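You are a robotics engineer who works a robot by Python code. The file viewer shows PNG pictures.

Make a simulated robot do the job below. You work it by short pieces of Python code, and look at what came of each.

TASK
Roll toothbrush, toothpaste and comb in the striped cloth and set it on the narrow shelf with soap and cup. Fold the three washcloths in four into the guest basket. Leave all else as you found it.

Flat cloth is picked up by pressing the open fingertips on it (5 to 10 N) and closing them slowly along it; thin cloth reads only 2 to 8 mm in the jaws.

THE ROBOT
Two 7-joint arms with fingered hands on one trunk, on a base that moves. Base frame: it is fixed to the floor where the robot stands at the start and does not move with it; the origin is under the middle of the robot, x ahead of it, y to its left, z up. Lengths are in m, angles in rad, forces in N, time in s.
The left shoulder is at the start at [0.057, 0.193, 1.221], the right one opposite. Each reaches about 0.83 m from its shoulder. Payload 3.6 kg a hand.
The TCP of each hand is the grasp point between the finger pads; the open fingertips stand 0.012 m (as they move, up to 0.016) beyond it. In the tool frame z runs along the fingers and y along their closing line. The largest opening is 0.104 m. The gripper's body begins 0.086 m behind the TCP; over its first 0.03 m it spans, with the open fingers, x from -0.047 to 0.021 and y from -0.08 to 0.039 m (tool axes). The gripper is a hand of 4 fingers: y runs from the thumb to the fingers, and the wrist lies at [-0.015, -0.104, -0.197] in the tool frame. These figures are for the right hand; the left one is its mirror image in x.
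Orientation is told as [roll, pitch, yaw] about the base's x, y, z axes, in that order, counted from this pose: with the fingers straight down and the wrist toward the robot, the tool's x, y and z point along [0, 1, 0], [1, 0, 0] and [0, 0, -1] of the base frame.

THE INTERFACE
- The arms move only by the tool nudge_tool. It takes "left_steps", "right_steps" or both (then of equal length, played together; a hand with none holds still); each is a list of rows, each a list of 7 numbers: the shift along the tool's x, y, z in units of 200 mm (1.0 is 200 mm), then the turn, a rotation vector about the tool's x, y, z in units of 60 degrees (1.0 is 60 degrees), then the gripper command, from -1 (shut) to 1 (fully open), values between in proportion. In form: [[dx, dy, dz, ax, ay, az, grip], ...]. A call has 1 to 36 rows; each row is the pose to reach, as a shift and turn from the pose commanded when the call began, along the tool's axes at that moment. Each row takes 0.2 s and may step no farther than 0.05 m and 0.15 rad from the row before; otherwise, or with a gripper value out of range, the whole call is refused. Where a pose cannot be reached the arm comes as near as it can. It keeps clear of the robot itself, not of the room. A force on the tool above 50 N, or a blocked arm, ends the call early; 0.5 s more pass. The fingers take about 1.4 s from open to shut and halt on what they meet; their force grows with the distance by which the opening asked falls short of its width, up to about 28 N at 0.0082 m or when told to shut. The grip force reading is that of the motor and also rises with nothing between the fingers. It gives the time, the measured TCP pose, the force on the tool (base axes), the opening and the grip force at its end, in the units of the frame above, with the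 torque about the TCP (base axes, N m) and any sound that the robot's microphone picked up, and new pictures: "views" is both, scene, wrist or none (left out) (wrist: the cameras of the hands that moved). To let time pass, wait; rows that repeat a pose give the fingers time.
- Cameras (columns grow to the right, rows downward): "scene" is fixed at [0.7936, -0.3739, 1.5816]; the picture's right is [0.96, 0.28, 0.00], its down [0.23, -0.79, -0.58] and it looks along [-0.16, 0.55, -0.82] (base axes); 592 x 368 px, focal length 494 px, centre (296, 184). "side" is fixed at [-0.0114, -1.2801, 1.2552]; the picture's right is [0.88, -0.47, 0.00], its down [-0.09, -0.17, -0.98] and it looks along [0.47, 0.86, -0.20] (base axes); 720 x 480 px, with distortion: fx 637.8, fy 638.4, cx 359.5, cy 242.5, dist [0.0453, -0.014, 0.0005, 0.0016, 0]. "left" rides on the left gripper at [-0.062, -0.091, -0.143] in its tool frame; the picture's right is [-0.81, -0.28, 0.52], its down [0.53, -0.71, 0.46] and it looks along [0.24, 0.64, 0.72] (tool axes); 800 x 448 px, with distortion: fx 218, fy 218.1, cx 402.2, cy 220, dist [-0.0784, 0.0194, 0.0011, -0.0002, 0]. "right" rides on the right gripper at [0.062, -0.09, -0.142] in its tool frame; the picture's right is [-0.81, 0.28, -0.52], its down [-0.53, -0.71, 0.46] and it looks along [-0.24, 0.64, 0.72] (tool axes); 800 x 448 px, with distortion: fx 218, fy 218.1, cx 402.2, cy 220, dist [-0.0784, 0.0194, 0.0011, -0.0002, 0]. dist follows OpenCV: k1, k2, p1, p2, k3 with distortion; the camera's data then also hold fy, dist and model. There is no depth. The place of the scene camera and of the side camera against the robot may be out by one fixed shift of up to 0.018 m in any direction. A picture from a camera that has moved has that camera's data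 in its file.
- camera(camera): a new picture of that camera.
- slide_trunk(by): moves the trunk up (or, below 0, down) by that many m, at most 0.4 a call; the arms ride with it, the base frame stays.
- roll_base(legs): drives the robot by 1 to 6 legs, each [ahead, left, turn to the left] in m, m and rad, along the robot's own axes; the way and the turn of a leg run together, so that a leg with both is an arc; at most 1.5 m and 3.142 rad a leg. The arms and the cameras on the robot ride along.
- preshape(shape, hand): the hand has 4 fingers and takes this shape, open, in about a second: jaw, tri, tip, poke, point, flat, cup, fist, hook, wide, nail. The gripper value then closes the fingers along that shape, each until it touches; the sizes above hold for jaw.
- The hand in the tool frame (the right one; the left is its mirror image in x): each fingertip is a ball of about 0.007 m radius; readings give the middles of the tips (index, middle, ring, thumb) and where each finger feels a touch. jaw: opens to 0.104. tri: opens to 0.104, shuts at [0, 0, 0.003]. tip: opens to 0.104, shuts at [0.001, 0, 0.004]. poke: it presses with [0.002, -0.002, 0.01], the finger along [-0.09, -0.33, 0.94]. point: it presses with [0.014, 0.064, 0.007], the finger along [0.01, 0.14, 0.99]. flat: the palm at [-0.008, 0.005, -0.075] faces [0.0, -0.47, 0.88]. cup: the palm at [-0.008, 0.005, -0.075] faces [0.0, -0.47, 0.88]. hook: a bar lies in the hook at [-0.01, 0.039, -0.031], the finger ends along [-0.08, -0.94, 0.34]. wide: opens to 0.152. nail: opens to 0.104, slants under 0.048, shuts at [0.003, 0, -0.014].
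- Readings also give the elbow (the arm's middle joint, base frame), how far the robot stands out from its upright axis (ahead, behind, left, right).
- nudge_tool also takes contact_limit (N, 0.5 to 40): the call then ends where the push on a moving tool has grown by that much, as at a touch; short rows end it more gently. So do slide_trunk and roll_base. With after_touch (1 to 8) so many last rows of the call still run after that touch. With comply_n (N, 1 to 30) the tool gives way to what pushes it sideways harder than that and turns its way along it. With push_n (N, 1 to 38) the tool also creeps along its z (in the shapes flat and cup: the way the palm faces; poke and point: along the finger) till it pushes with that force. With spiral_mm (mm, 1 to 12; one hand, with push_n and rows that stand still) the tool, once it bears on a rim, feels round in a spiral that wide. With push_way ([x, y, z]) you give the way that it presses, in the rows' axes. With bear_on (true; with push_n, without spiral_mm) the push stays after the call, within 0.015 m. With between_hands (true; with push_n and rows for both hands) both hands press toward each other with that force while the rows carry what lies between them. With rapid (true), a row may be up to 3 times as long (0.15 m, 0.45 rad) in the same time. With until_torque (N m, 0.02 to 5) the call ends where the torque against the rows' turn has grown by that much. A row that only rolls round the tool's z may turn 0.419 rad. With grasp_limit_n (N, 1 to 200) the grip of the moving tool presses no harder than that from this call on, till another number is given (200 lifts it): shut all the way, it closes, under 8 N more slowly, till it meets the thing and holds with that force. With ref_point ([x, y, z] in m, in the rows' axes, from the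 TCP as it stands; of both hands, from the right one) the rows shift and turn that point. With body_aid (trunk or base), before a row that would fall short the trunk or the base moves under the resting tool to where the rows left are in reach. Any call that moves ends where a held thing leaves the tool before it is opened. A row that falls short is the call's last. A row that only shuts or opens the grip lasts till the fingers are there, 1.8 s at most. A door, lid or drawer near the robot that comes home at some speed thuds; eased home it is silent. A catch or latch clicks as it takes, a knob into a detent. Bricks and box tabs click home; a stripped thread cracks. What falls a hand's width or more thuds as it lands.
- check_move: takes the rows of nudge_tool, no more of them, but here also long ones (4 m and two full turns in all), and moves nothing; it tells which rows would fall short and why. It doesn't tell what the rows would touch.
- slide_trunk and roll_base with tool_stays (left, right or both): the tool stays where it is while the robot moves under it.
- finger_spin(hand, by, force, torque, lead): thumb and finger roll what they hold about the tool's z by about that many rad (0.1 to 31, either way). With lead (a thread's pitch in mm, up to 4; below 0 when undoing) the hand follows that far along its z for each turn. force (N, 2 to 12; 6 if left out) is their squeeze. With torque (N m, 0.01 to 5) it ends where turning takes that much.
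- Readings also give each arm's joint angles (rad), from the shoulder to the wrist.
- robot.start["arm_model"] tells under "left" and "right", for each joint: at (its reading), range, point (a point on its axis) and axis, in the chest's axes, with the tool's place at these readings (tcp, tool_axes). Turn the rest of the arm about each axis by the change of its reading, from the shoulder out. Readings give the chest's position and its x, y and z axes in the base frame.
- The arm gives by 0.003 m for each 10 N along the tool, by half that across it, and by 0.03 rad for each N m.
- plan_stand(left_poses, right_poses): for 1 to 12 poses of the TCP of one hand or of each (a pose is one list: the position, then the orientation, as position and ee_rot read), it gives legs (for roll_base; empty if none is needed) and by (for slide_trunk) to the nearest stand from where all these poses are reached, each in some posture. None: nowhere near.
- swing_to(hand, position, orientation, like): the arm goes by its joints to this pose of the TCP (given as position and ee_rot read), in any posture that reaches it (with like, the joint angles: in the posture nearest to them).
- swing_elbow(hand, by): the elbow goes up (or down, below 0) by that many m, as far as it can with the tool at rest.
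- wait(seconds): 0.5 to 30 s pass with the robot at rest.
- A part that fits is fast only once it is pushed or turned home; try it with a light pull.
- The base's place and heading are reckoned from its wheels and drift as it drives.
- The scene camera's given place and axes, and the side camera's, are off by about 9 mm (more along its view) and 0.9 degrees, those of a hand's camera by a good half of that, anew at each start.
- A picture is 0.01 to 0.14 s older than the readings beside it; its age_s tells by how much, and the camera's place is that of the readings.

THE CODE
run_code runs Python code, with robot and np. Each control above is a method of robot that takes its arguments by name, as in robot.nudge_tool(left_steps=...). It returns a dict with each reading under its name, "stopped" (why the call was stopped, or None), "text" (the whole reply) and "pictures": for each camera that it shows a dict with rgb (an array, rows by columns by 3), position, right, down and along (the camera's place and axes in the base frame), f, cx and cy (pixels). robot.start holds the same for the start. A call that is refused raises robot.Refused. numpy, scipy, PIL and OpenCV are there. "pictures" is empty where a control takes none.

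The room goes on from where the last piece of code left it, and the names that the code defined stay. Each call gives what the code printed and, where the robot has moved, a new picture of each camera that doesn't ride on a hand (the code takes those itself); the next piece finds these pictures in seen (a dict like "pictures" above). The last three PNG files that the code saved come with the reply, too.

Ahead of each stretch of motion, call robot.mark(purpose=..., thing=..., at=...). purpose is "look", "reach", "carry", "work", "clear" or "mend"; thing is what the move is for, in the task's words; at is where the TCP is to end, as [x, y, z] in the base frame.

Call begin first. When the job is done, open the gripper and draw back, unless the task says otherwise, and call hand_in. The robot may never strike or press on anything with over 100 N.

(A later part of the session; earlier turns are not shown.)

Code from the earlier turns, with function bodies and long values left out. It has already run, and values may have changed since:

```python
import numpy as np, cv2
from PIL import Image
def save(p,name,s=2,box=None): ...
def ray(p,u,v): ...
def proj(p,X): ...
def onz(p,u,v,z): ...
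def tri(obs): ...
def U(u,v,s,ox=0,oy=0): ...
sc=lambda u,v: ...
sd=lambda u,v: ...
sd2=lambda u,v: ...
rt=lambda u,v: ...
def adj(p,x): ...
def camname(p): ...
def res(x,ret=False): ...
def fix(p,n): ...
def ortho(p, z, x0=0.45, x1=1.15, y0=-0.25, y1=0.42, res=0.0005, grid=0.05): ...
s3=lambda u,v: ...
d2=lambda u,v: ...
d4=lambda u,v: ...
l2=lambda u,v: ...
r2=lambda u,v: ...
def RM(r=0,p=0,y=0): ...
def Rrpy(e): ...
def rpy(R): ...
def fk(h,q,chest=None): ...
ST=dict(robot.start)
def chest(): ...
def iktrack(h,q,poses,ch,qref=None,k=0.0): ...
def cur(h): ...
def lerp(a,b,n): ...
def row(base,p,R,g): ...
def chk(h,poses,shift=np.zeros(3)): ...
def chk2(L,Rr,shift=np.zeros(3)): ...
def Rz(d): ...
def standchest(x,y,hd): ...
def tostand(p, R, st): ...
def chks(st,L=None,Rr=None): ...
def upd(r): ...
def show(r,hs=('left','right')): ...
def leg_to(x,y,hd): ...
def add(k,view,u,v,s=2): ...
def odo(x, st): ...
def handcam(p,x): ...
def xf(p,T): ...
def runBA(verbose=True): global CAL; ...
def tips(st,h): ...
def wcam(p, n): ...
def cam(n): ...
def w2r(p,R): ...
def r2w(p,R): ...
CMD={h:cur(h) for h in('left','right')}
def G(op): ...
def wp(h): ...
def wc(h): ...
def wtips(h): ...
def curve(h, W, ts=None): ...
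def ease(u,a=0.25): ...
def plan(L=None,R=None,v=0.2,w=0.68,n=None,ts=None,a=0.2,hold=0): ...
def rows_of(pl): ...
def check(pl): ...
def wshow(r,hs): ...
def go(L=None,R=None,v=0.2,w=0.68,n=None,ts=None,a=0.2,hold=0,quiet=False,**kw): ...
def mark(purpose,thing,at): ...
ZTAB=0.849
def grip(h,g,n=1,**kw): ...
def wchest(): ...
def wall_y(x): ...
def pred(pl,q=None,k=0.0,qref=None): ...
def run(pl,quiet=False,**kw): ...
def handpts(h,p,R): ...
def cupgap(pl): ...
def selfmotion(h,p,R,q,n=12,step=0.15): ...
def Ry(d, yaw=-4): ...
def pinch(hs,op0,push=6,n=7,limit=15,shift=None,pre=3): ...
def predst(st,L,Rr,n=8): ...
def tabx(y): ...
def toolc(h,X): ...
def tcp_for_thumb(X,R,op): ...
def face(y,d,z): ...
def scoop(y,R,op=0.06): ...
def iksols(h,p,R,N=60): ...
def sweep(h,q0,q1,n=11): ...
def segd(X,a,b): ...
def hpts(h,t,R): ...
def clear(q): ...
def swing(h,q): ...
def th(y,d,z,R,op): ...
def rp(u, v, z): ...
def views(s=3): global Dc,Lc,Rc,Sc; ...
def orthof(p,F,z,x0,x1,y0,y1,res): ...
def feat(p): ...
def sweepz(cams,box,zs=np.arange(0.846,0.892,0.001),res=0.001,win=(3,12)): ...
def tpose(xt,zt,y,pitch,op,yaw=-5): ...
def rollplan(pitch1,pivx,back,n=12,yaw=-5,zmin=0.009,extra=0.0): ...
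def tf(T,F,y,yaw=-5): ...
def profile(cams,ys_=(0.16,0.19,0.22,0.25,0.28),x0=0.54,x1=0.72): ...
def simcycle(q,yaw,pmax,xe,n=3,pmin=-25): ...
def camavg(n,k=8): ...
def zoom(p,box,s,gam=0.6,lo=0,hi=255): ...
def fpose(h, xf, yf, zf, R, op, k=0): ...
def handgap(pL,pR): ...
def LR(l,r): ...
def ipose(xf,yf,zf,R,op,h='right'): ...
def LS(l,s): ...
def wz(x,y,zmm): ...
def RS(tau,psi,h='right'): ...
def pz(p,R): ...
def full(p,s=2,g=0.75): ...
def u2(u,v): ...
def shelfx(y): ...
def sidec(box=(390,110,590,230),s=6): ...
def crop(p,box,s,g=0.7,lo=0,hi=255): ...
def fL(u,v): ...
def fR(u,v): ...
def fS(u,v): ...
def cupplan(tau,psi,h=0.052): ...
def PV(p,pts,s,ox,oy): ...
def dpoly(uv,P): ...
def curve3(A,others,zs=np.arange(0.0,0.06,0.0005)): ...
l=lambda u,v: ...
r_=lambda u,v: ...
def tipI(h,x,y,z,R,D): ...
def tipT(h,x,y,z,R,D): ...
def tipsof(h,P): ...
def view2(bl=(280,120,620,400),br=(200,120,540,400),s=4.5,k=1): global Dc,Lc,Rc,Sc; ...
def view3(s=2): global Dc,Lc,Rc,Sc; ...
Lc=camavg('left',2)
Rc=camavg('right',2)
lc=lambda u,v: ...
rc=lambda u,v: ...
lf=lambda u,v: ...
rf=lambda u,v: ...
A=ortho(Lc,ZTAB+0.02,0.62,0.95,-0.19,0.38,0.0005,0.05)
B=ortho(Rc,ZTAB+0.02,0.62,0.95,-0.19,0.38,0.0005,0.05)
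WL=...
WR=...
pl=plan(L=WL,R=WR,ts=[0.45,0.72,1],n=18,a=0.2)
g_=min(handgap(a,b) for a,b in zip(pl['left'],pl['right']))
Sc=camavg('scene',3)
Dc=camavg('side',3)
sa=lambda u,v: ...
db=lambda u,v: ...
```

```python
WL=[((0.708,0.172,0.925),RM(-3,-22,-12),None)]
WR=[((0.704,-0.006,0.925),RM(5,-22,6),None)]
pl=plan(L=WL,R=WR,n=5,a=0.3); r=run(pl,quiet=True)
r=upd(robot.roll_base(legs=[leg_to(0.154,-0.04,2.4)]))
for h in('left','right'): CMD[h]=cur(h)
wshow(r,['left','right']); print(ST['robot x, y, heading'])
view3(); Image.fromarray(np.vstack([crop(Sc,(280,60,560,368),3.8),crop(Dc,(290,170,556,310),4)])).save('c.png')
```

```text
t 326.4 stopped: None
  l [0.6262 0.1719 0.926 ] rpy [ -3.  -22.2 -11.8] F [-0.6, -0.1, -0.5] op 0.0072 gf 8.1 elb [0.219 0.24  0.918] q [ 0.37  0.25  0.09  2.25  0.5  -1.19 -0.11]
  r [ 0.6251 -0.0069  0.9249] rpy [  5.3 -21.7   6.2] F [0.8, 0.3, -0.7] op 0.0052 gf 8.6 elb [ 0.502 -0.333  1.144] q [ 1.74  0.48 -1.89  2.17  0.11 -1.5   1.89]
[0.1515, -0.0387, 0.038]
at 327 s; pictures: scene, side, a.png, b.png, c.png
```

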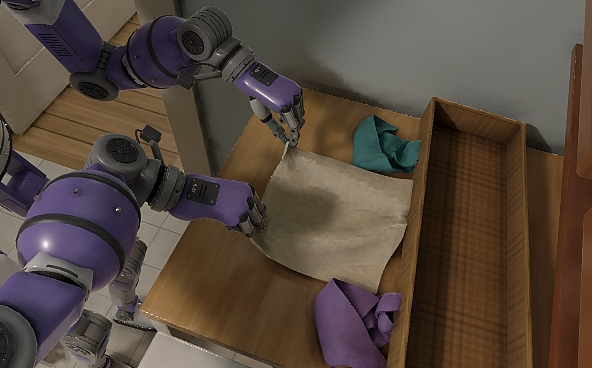

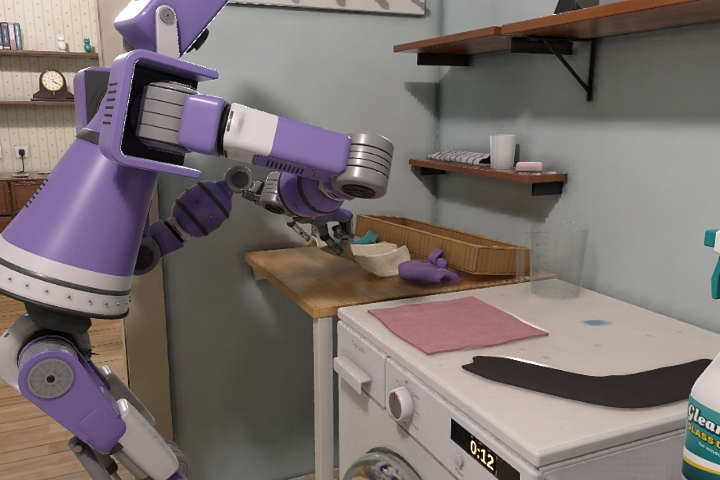

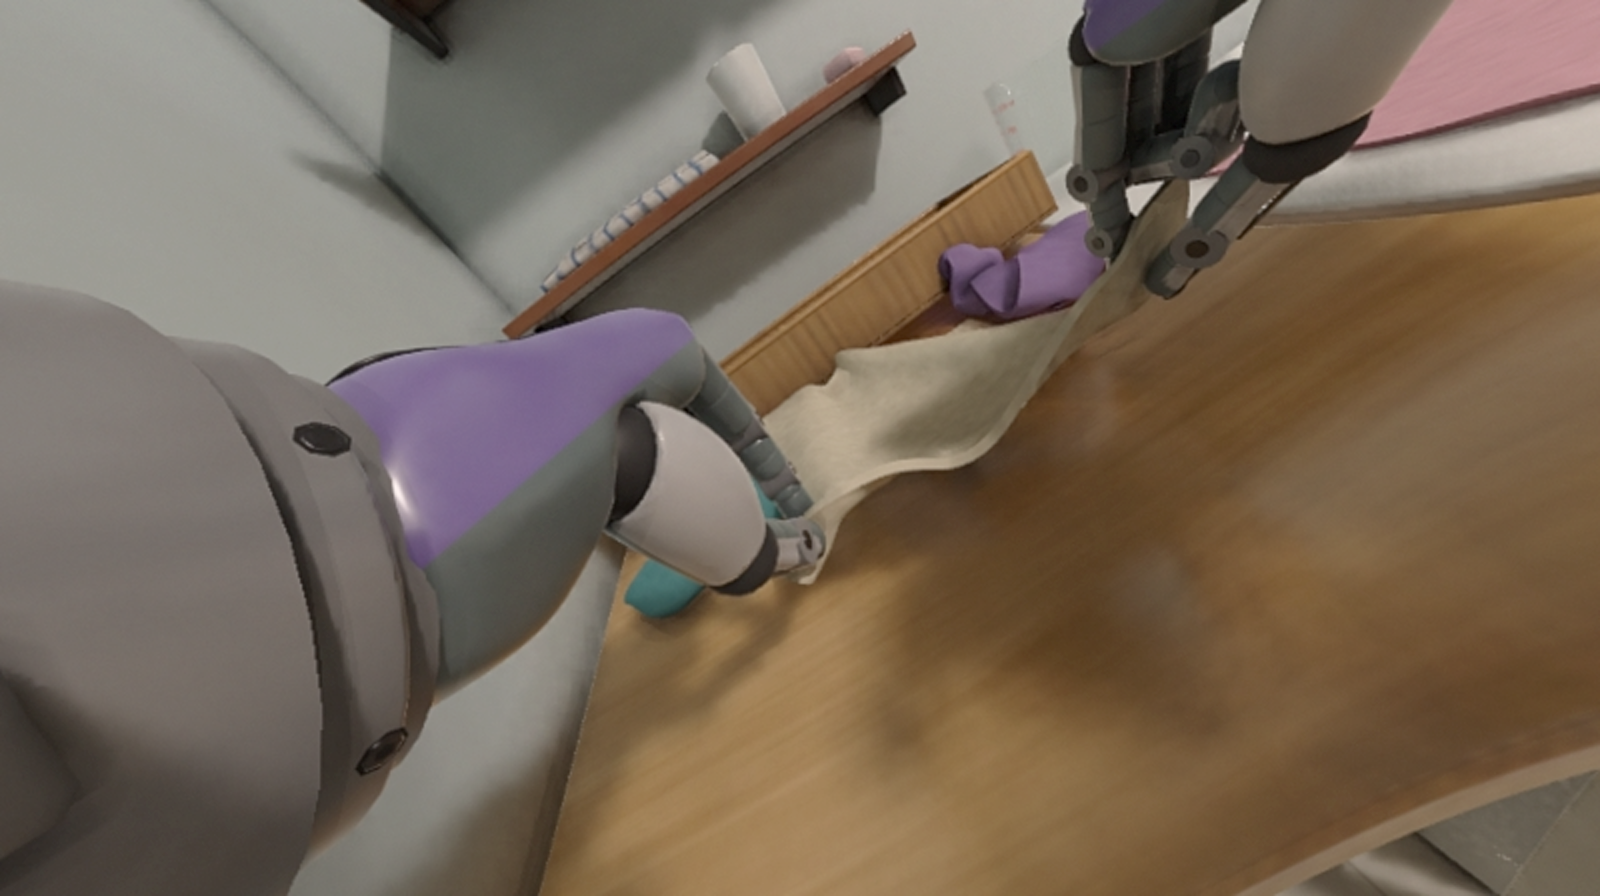

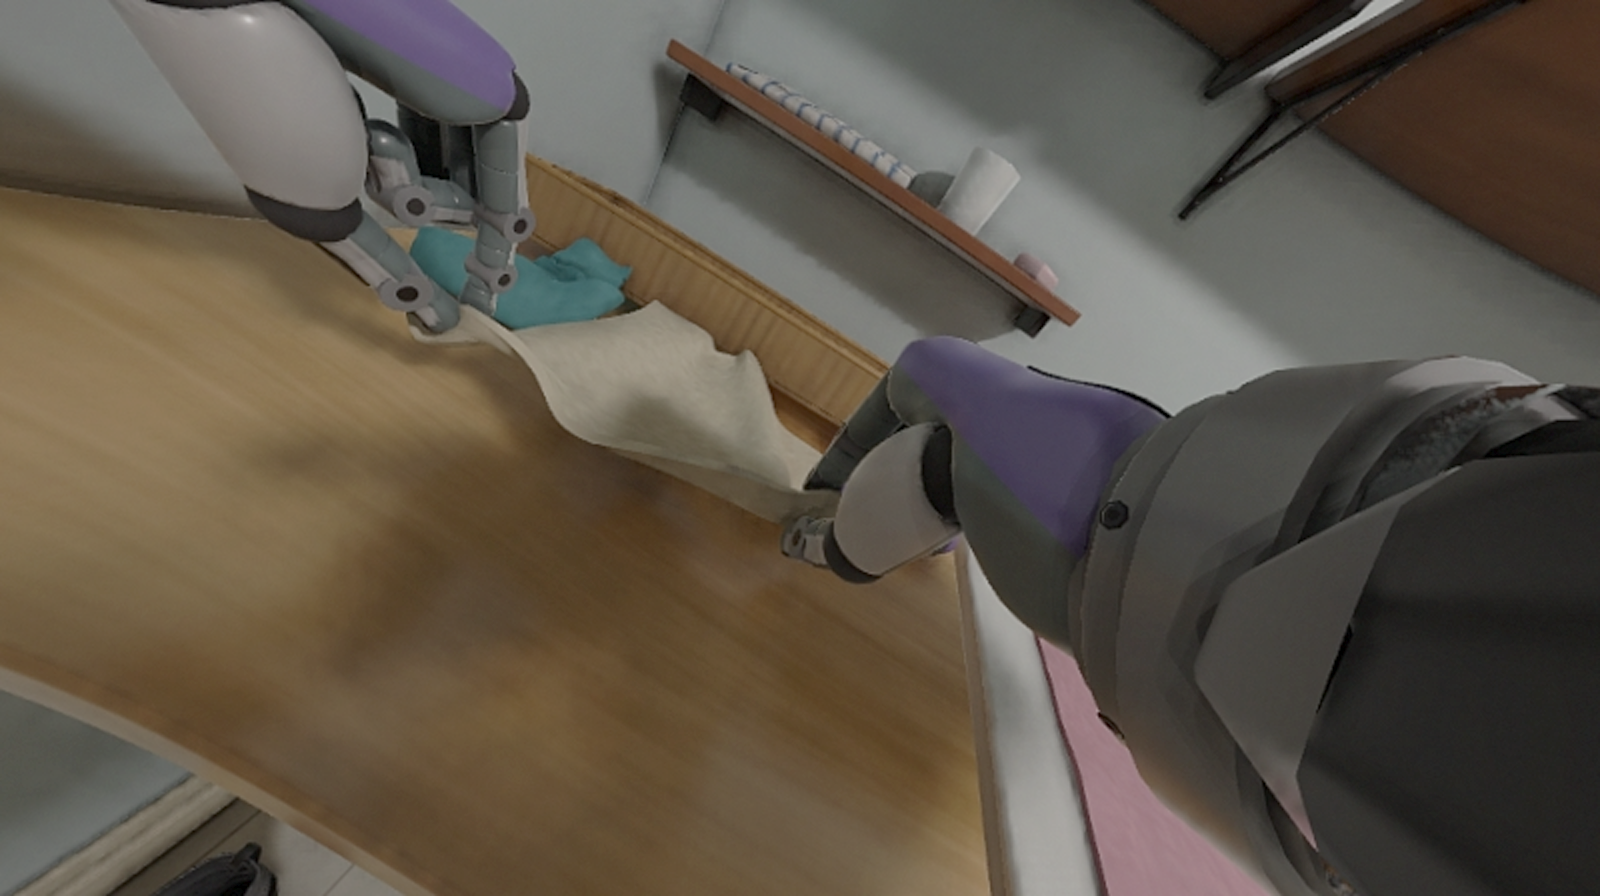

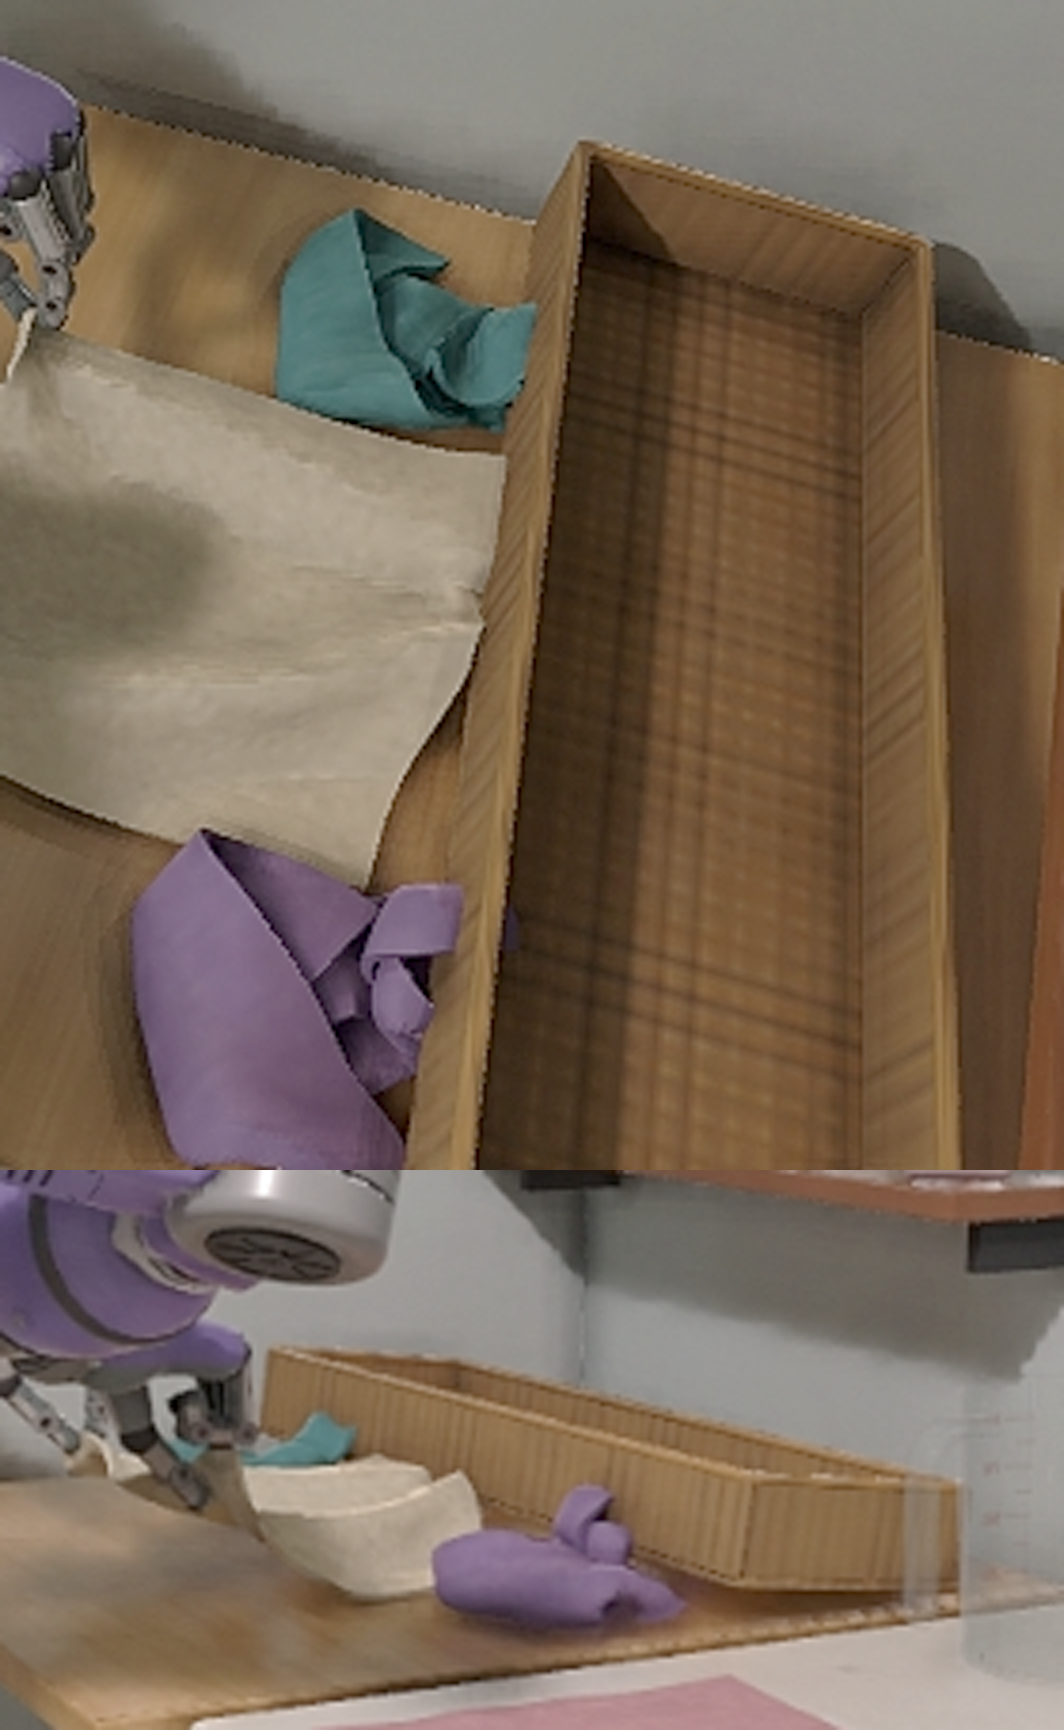

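```python
Lc=camavg('left',4); Rc=camavg('right',4); Dc=camavg('side',4)
Image.fromarray(crop(Lc,(370,110,530,240),9,0.9,20,220)).save('a.png'); Image.fromarray(crop(Rc,(240,100,430,240),8,0.8,10,170)).save('b.png')
Image.fromarray(crop(Dc,(340,215,460,290),12,0.8)).save('c.png')
```

```text
at 327 s; pictures: a.png, b.png, c.png
```

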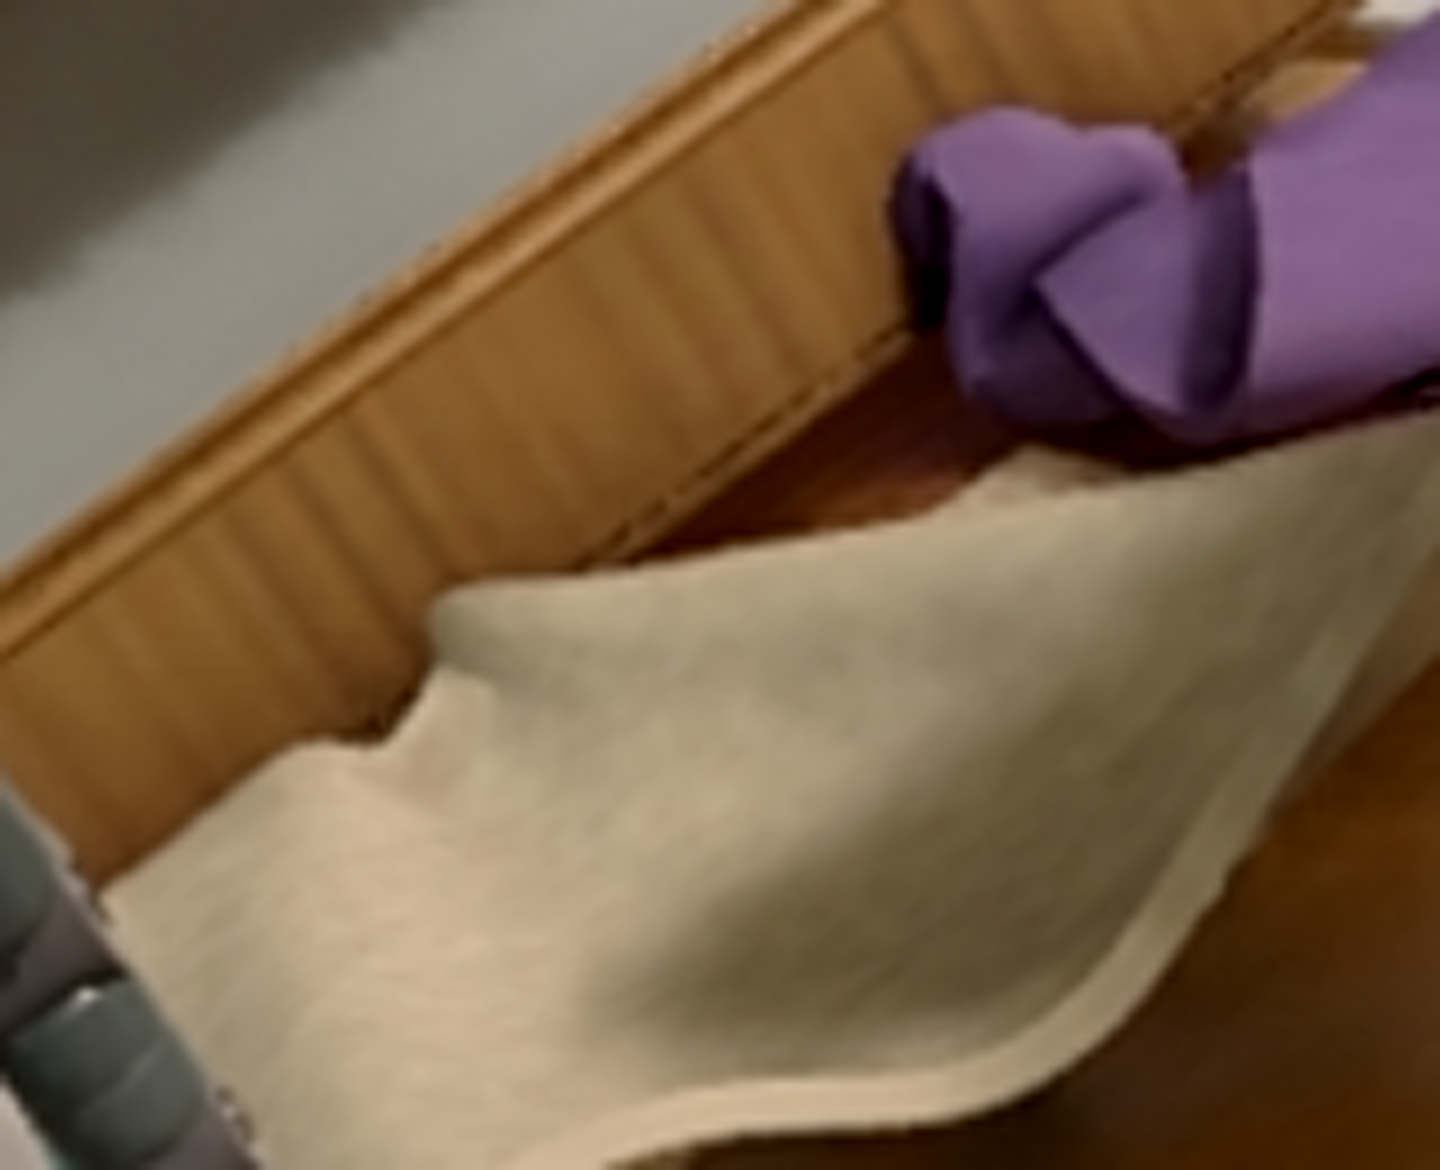

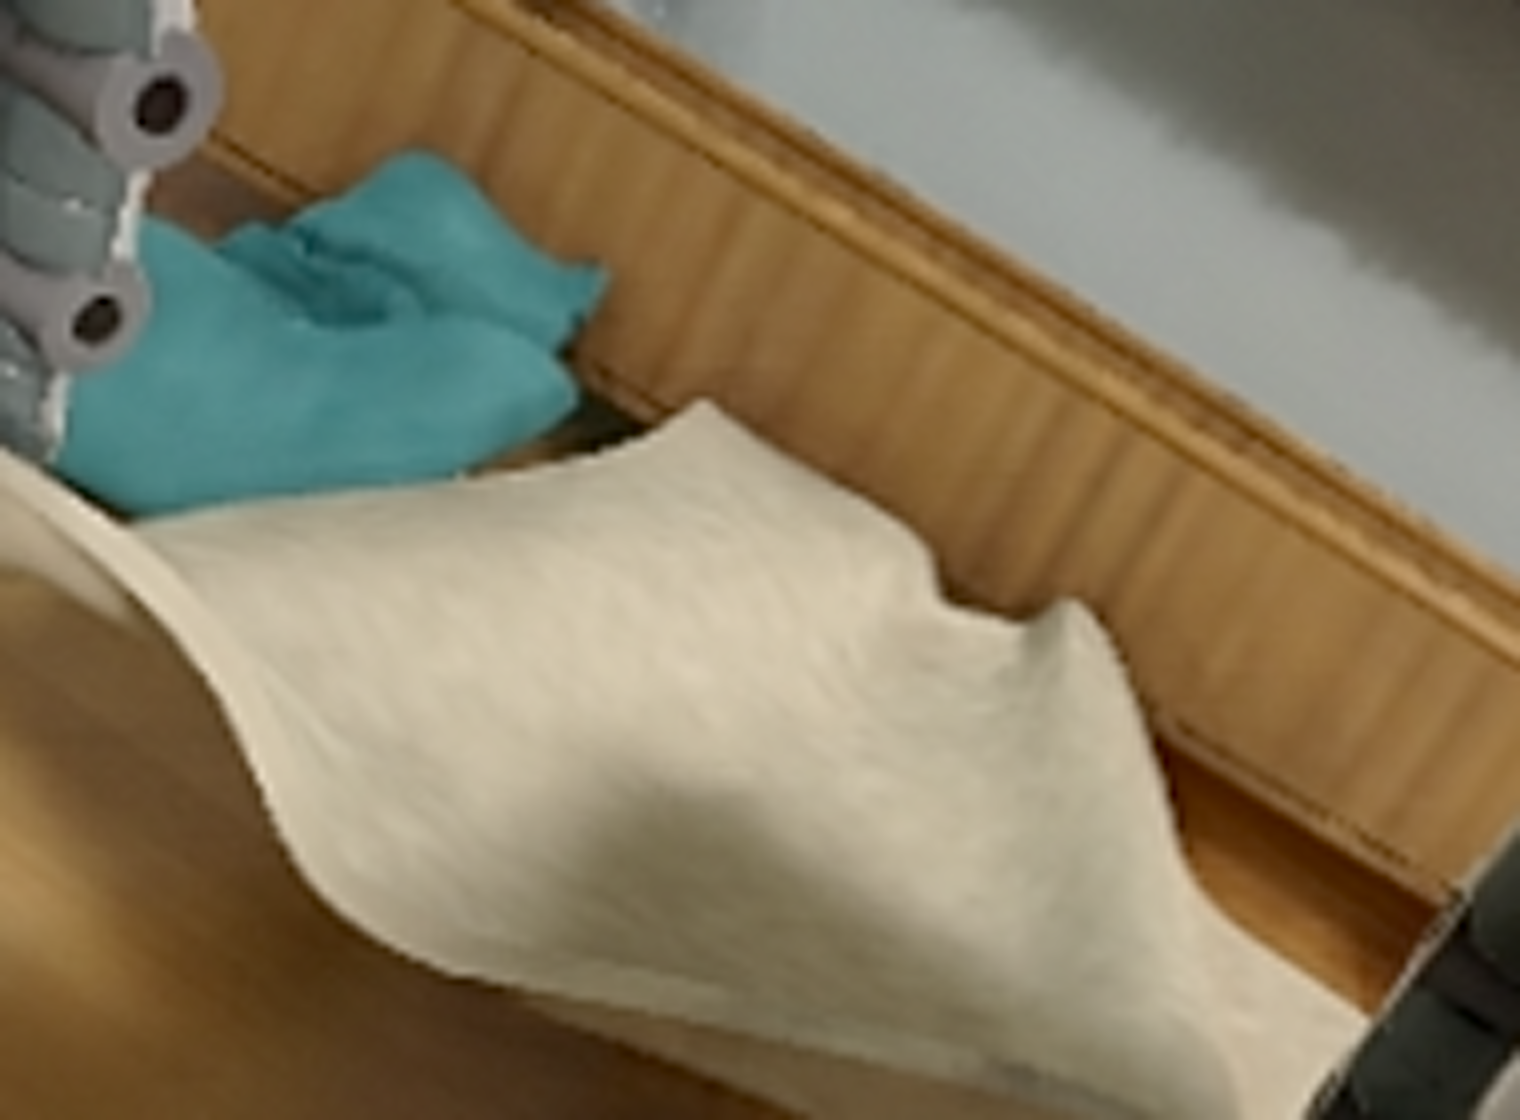

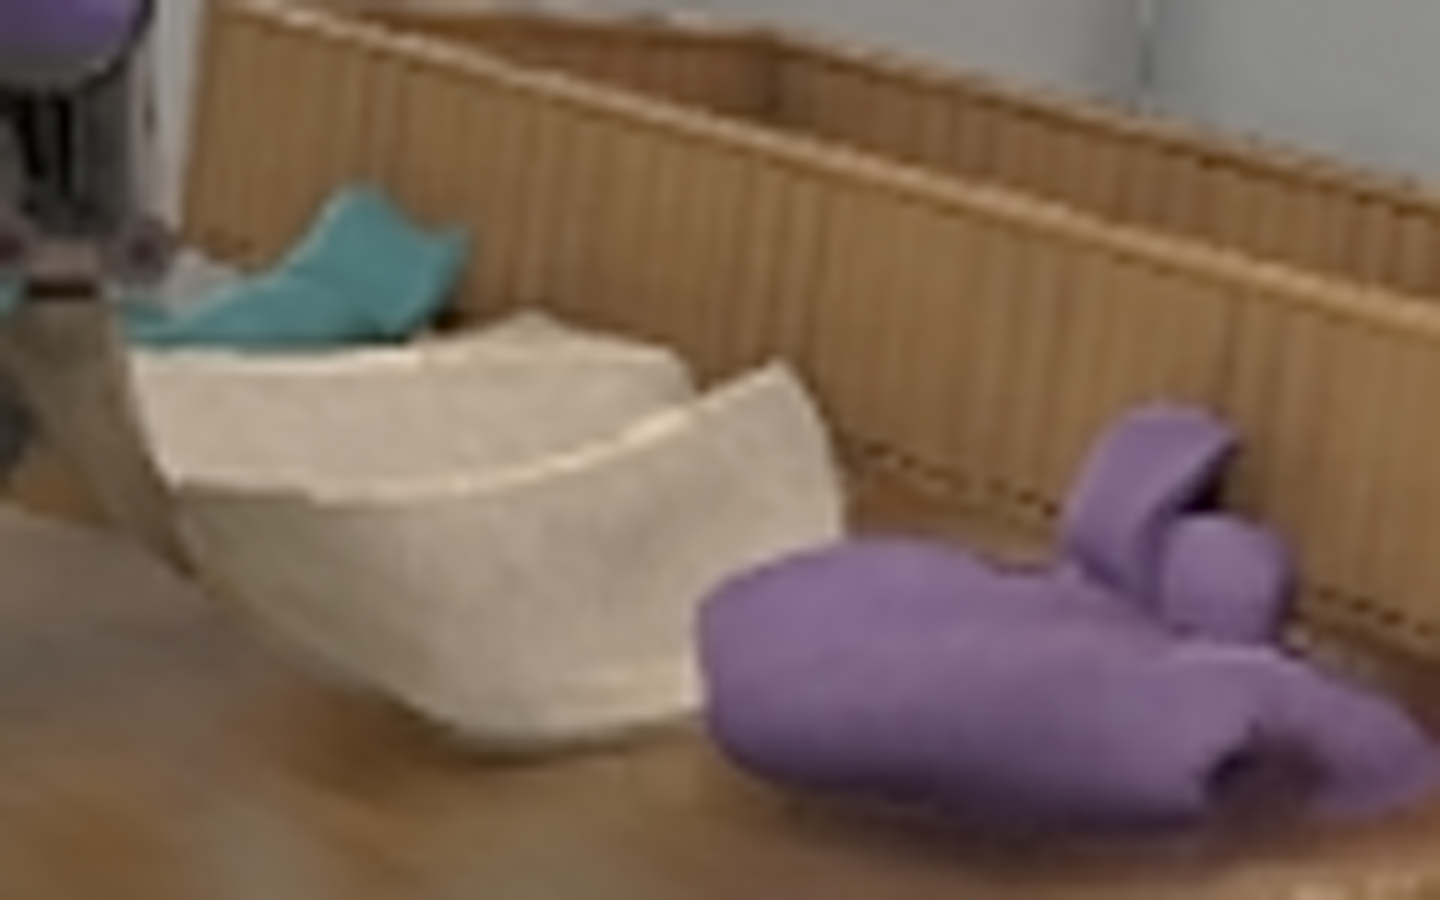

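```python
mark('mend','cream washcloth',(0.90,0.19,1.135))
WL=[((0.73,0.178,0.985),RM(-3,-24,-11),None),((0.85,0.186,1.04),RM(-3,-28,-10),None),((0.897,0.19,1.085),RM(-3,-30,-9),None),((0.905,0.19,1.135),RM(-3,-30,-9),None)]
WR=[((0.73,0.0,0.985),RM(5,-24,6),None),((0.85,0.008,1.04),RM(4,-28,5),None),((0.897,0.012,1.085),RM(4,-30,5),None),((0.905,0.012,1.135),RM(4,-30,5),None)]
pl=plan(L=WL,R=WR,ts=[0.27,0.52,0.72,1],n=19,a=0.2); o=pred(pl); g_=min(handgap(a,b) for a,b in zip(pl['left'],pl['right'])); print(len(pl['left']),g_)
assert g_>0.015 and check(pl)
r=run(pl)
view3(); Image.fromarray(np.vstack([crop(Sc,(280,60,560,368),3.8),crop(Dc,(290,130,556,310),4)])).save('c.png')
```

```text
left end q [ 1.46  0.18 -0.06  1.2   0.45 -1.11 -0.18] err 0.0002 elbow end [0.482 0.225 1.094] min wall gap elbow 0.088 wrist 0.063 min elbow z 0.919
right end q [ 2.1   0.22 -1.69  1.14  0.66 -0.87  1.32] err 0.0002 elbow end [ 0.531 -0.252  1.257] min wall gap elbow 0.568 wrist 0.341 min elbow z 1.144
19 0.049613980297238375
check 19 rows: every row is in reach
t 330.8 stopped: None
  l [0.906  0.1884 1.134 ] rpy [ -3.  -29.6  -9.3] F [0.1, -1.3, -1.3] op 0.0072 gf 8.5 elb [0.477 0.233 1.097] q [ 1.47  0.22 -0.12  1.18  0.49 -1.09 -0.14]
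  r [0.9039 0.0123 1.1342] rpy [  4.1 -30.1   5.1] F [-0.3, -0.3, -0.9] op 0.0051 gf 8.2 elb [ 0.53  -0.25   1.255] q [ 2.09  0.22 -1.68  1.14  0.65 -0.87  1.31]
  | left joints allow a turn about the tool's z of: [0.873, -1.745]
  | right joints allow a turn about the tool's z of: [1.047, -0.524]
at 331 s; pictures: scene, side, a.png, b.png, c.png
```

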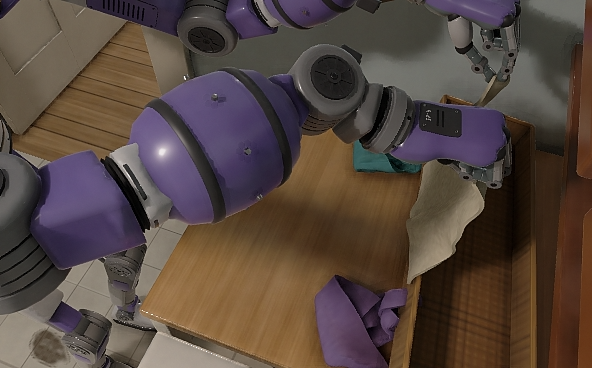

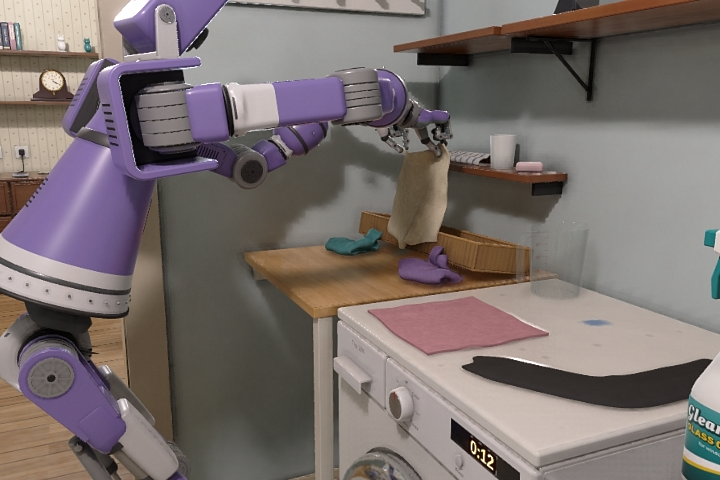

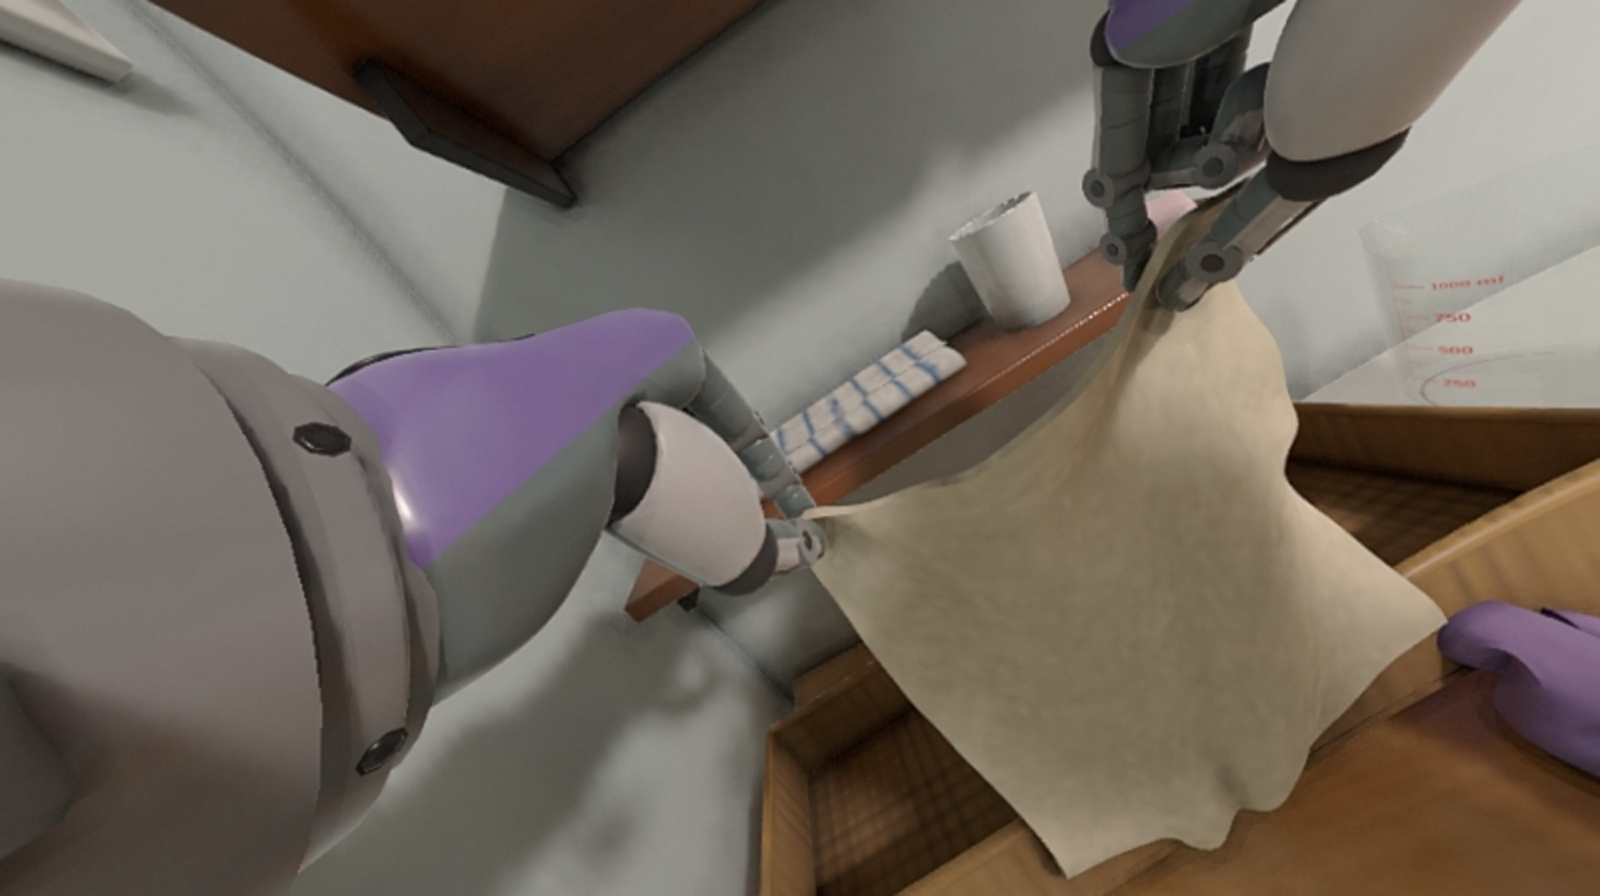

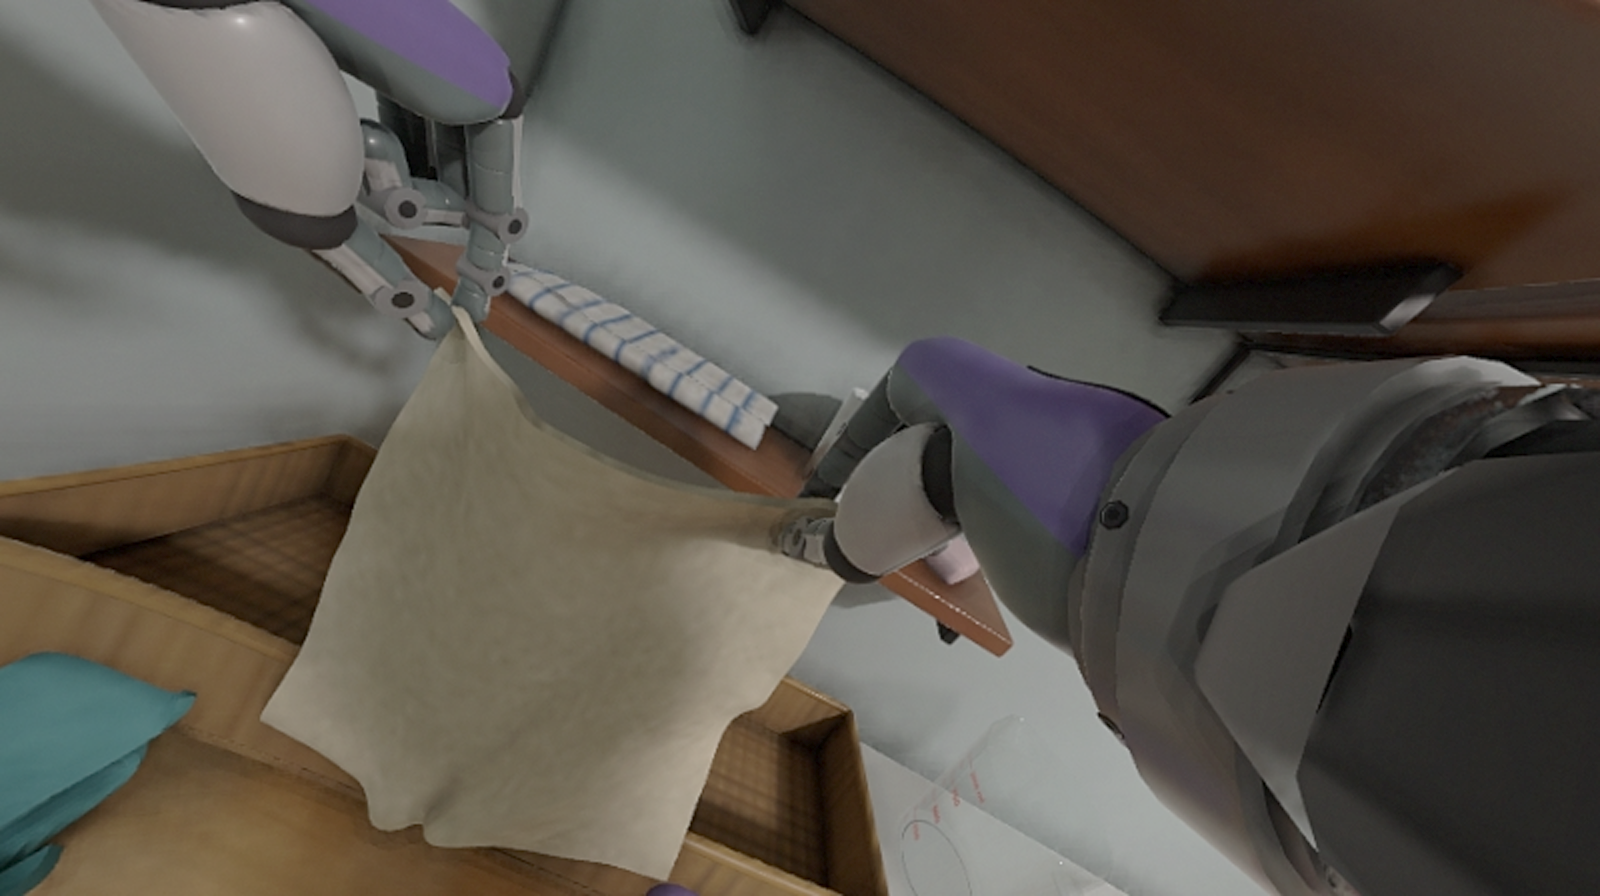

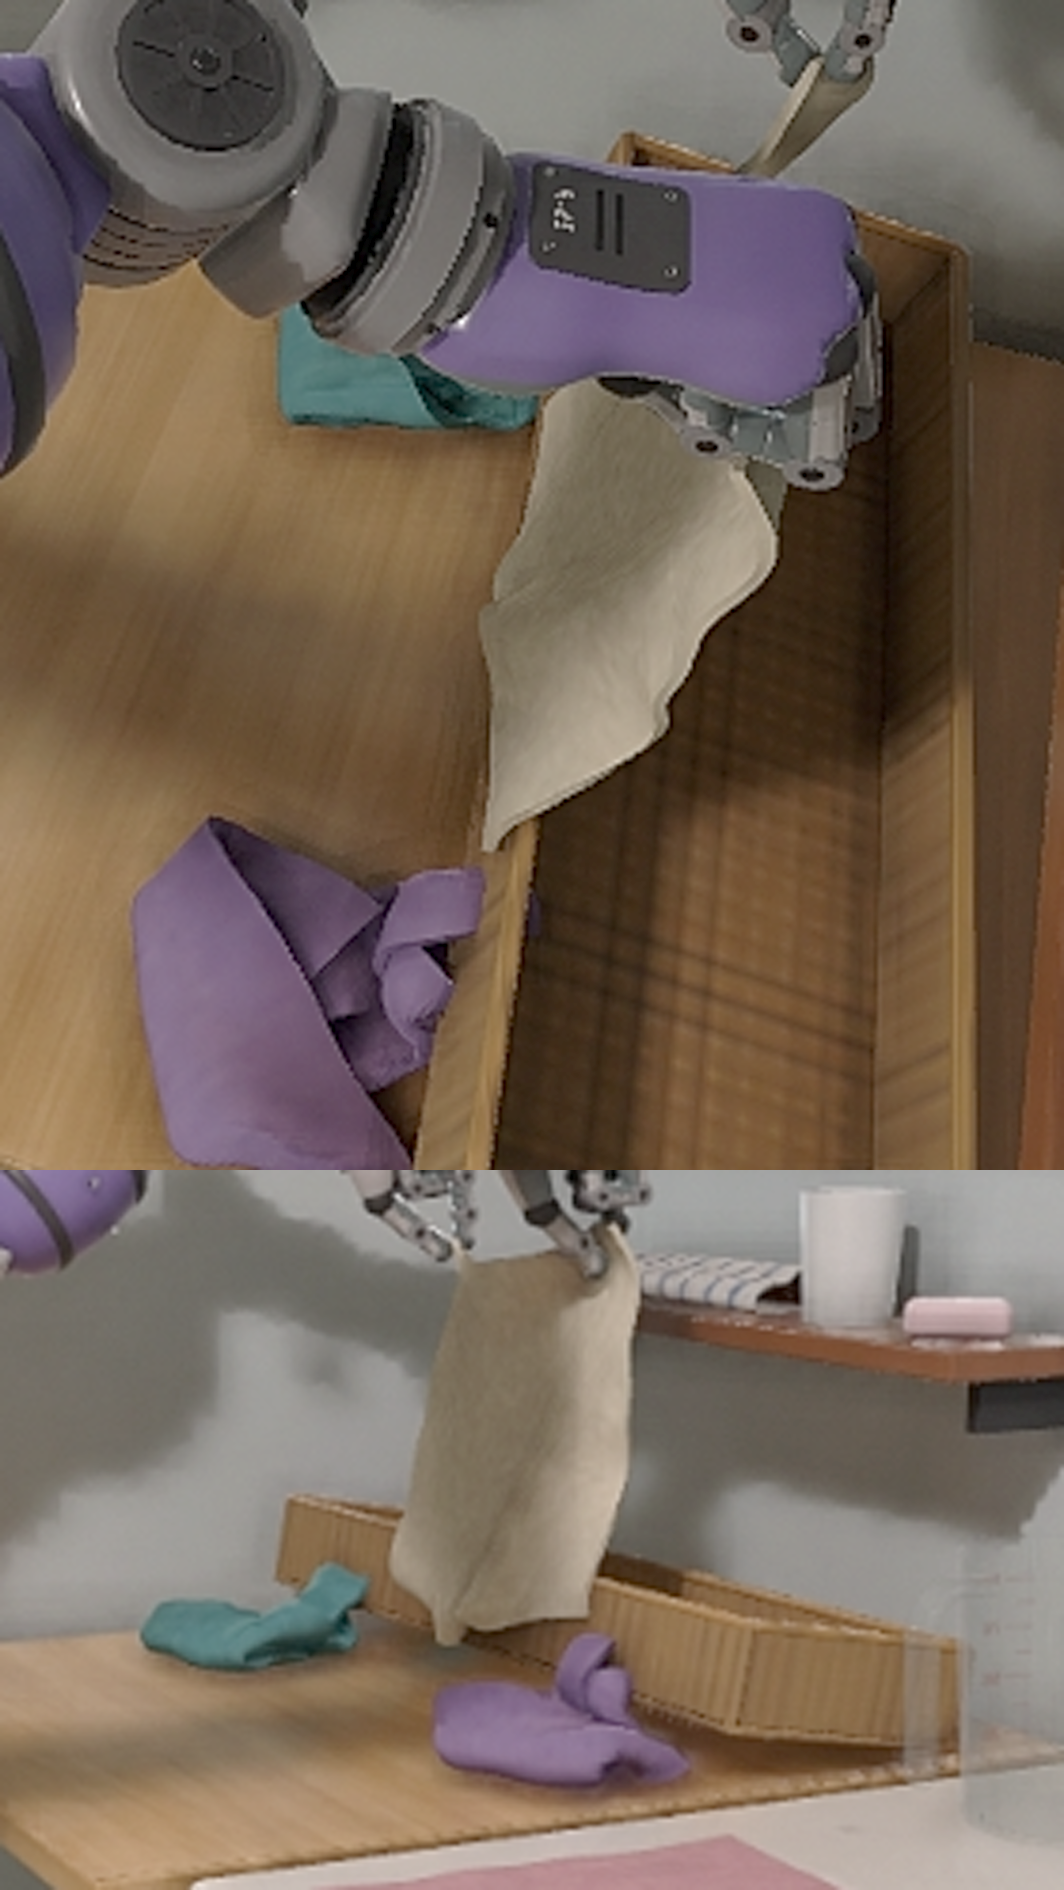

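```python
WL=[((0.895,0.188,1.085),RM(-3,-29,-10),None),((0.80,0.182,1.04),RM(-3,-25,-13),None),((0.695,0.176,0.985),RM(-4,-18,-16),None),((0.675,0.172,0.94),RM(-5,-14,-18),None)]
WR=[((0.895,0.012,1.085),RM(4,-29,6),None),((0.80,0.008,1.04),RM(5,-26,8),None),((0.695,0.004,0.985),RM(6,-22,11),None),((0.675,0.004,0.94),RM(6,-20,13),None)]
pl=plan(L=WL,R=WR,ts=[0.28,0.55,0.83,1],n=17,a=0.2); o=pred(pl); g_=min(handgap(a,b) for a,b in zip(pl['left'],pl['right'])); print(len(pl['left']),g_)
assert g_>0.015
r=run(pl,quiet=True)
r=upd(robot.roll_base(legs=[leg_to(0.205,-0.04,3)]))
for h in('left','right'): CMD[h]=cur(h)
wshow(r,['left','right']); print(ST['robot x, y, heading'])
view3(); Image.fromarray(np.vstack([crop(Sc,(280,60,560,368),3.8),crop(Dc,(290,170,556,310),4)])).save('c.png')
```

```text
left end q [ 0.67  0.38 -0.02  2.01  0.66 -1.35 -0.08] err 0.0002 elbow end [0.301 0.278 0.949] min wall gap elbow 0.052 wrist 0.063 min elbow z 0.949
right end q [ 1.8   0.53 -1.83  2.03  0.23 -1.19  1.74] err 0.0001 elbow end [ 0.503 -0.346  1.164] min wall gap elbow 0.567 wrist 0.341 min elbow z 1.164
17 0.049626083517737896
t 338.6 stopped: None
  l [0.7273 0.1794 0.9394] rpy [ -5.  -14.1 -17.2] F [0.2, 0.1, -0.2] op 0.0072 gf 8.1 elb [0.35  0.278 0.946] q [ 0.67  0.37 -0.01  2.    0.66 -1.35 -0.08]
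  r [0.7271 0.0113 0.9407] rpy [  5.9 -20.1  13.8] F [0.6, -0.1, 0.0] op 0.0051 gf 8.5 elb [ 0.563 -0.343  1.168] q [ 1.81  0.52 -1.84  2.03  0.23 -1.2   1.74]
[0.2035, -0.0449, 0.05]
at 339 s; pictures: scene, side, a.png, b.png, c.png
```

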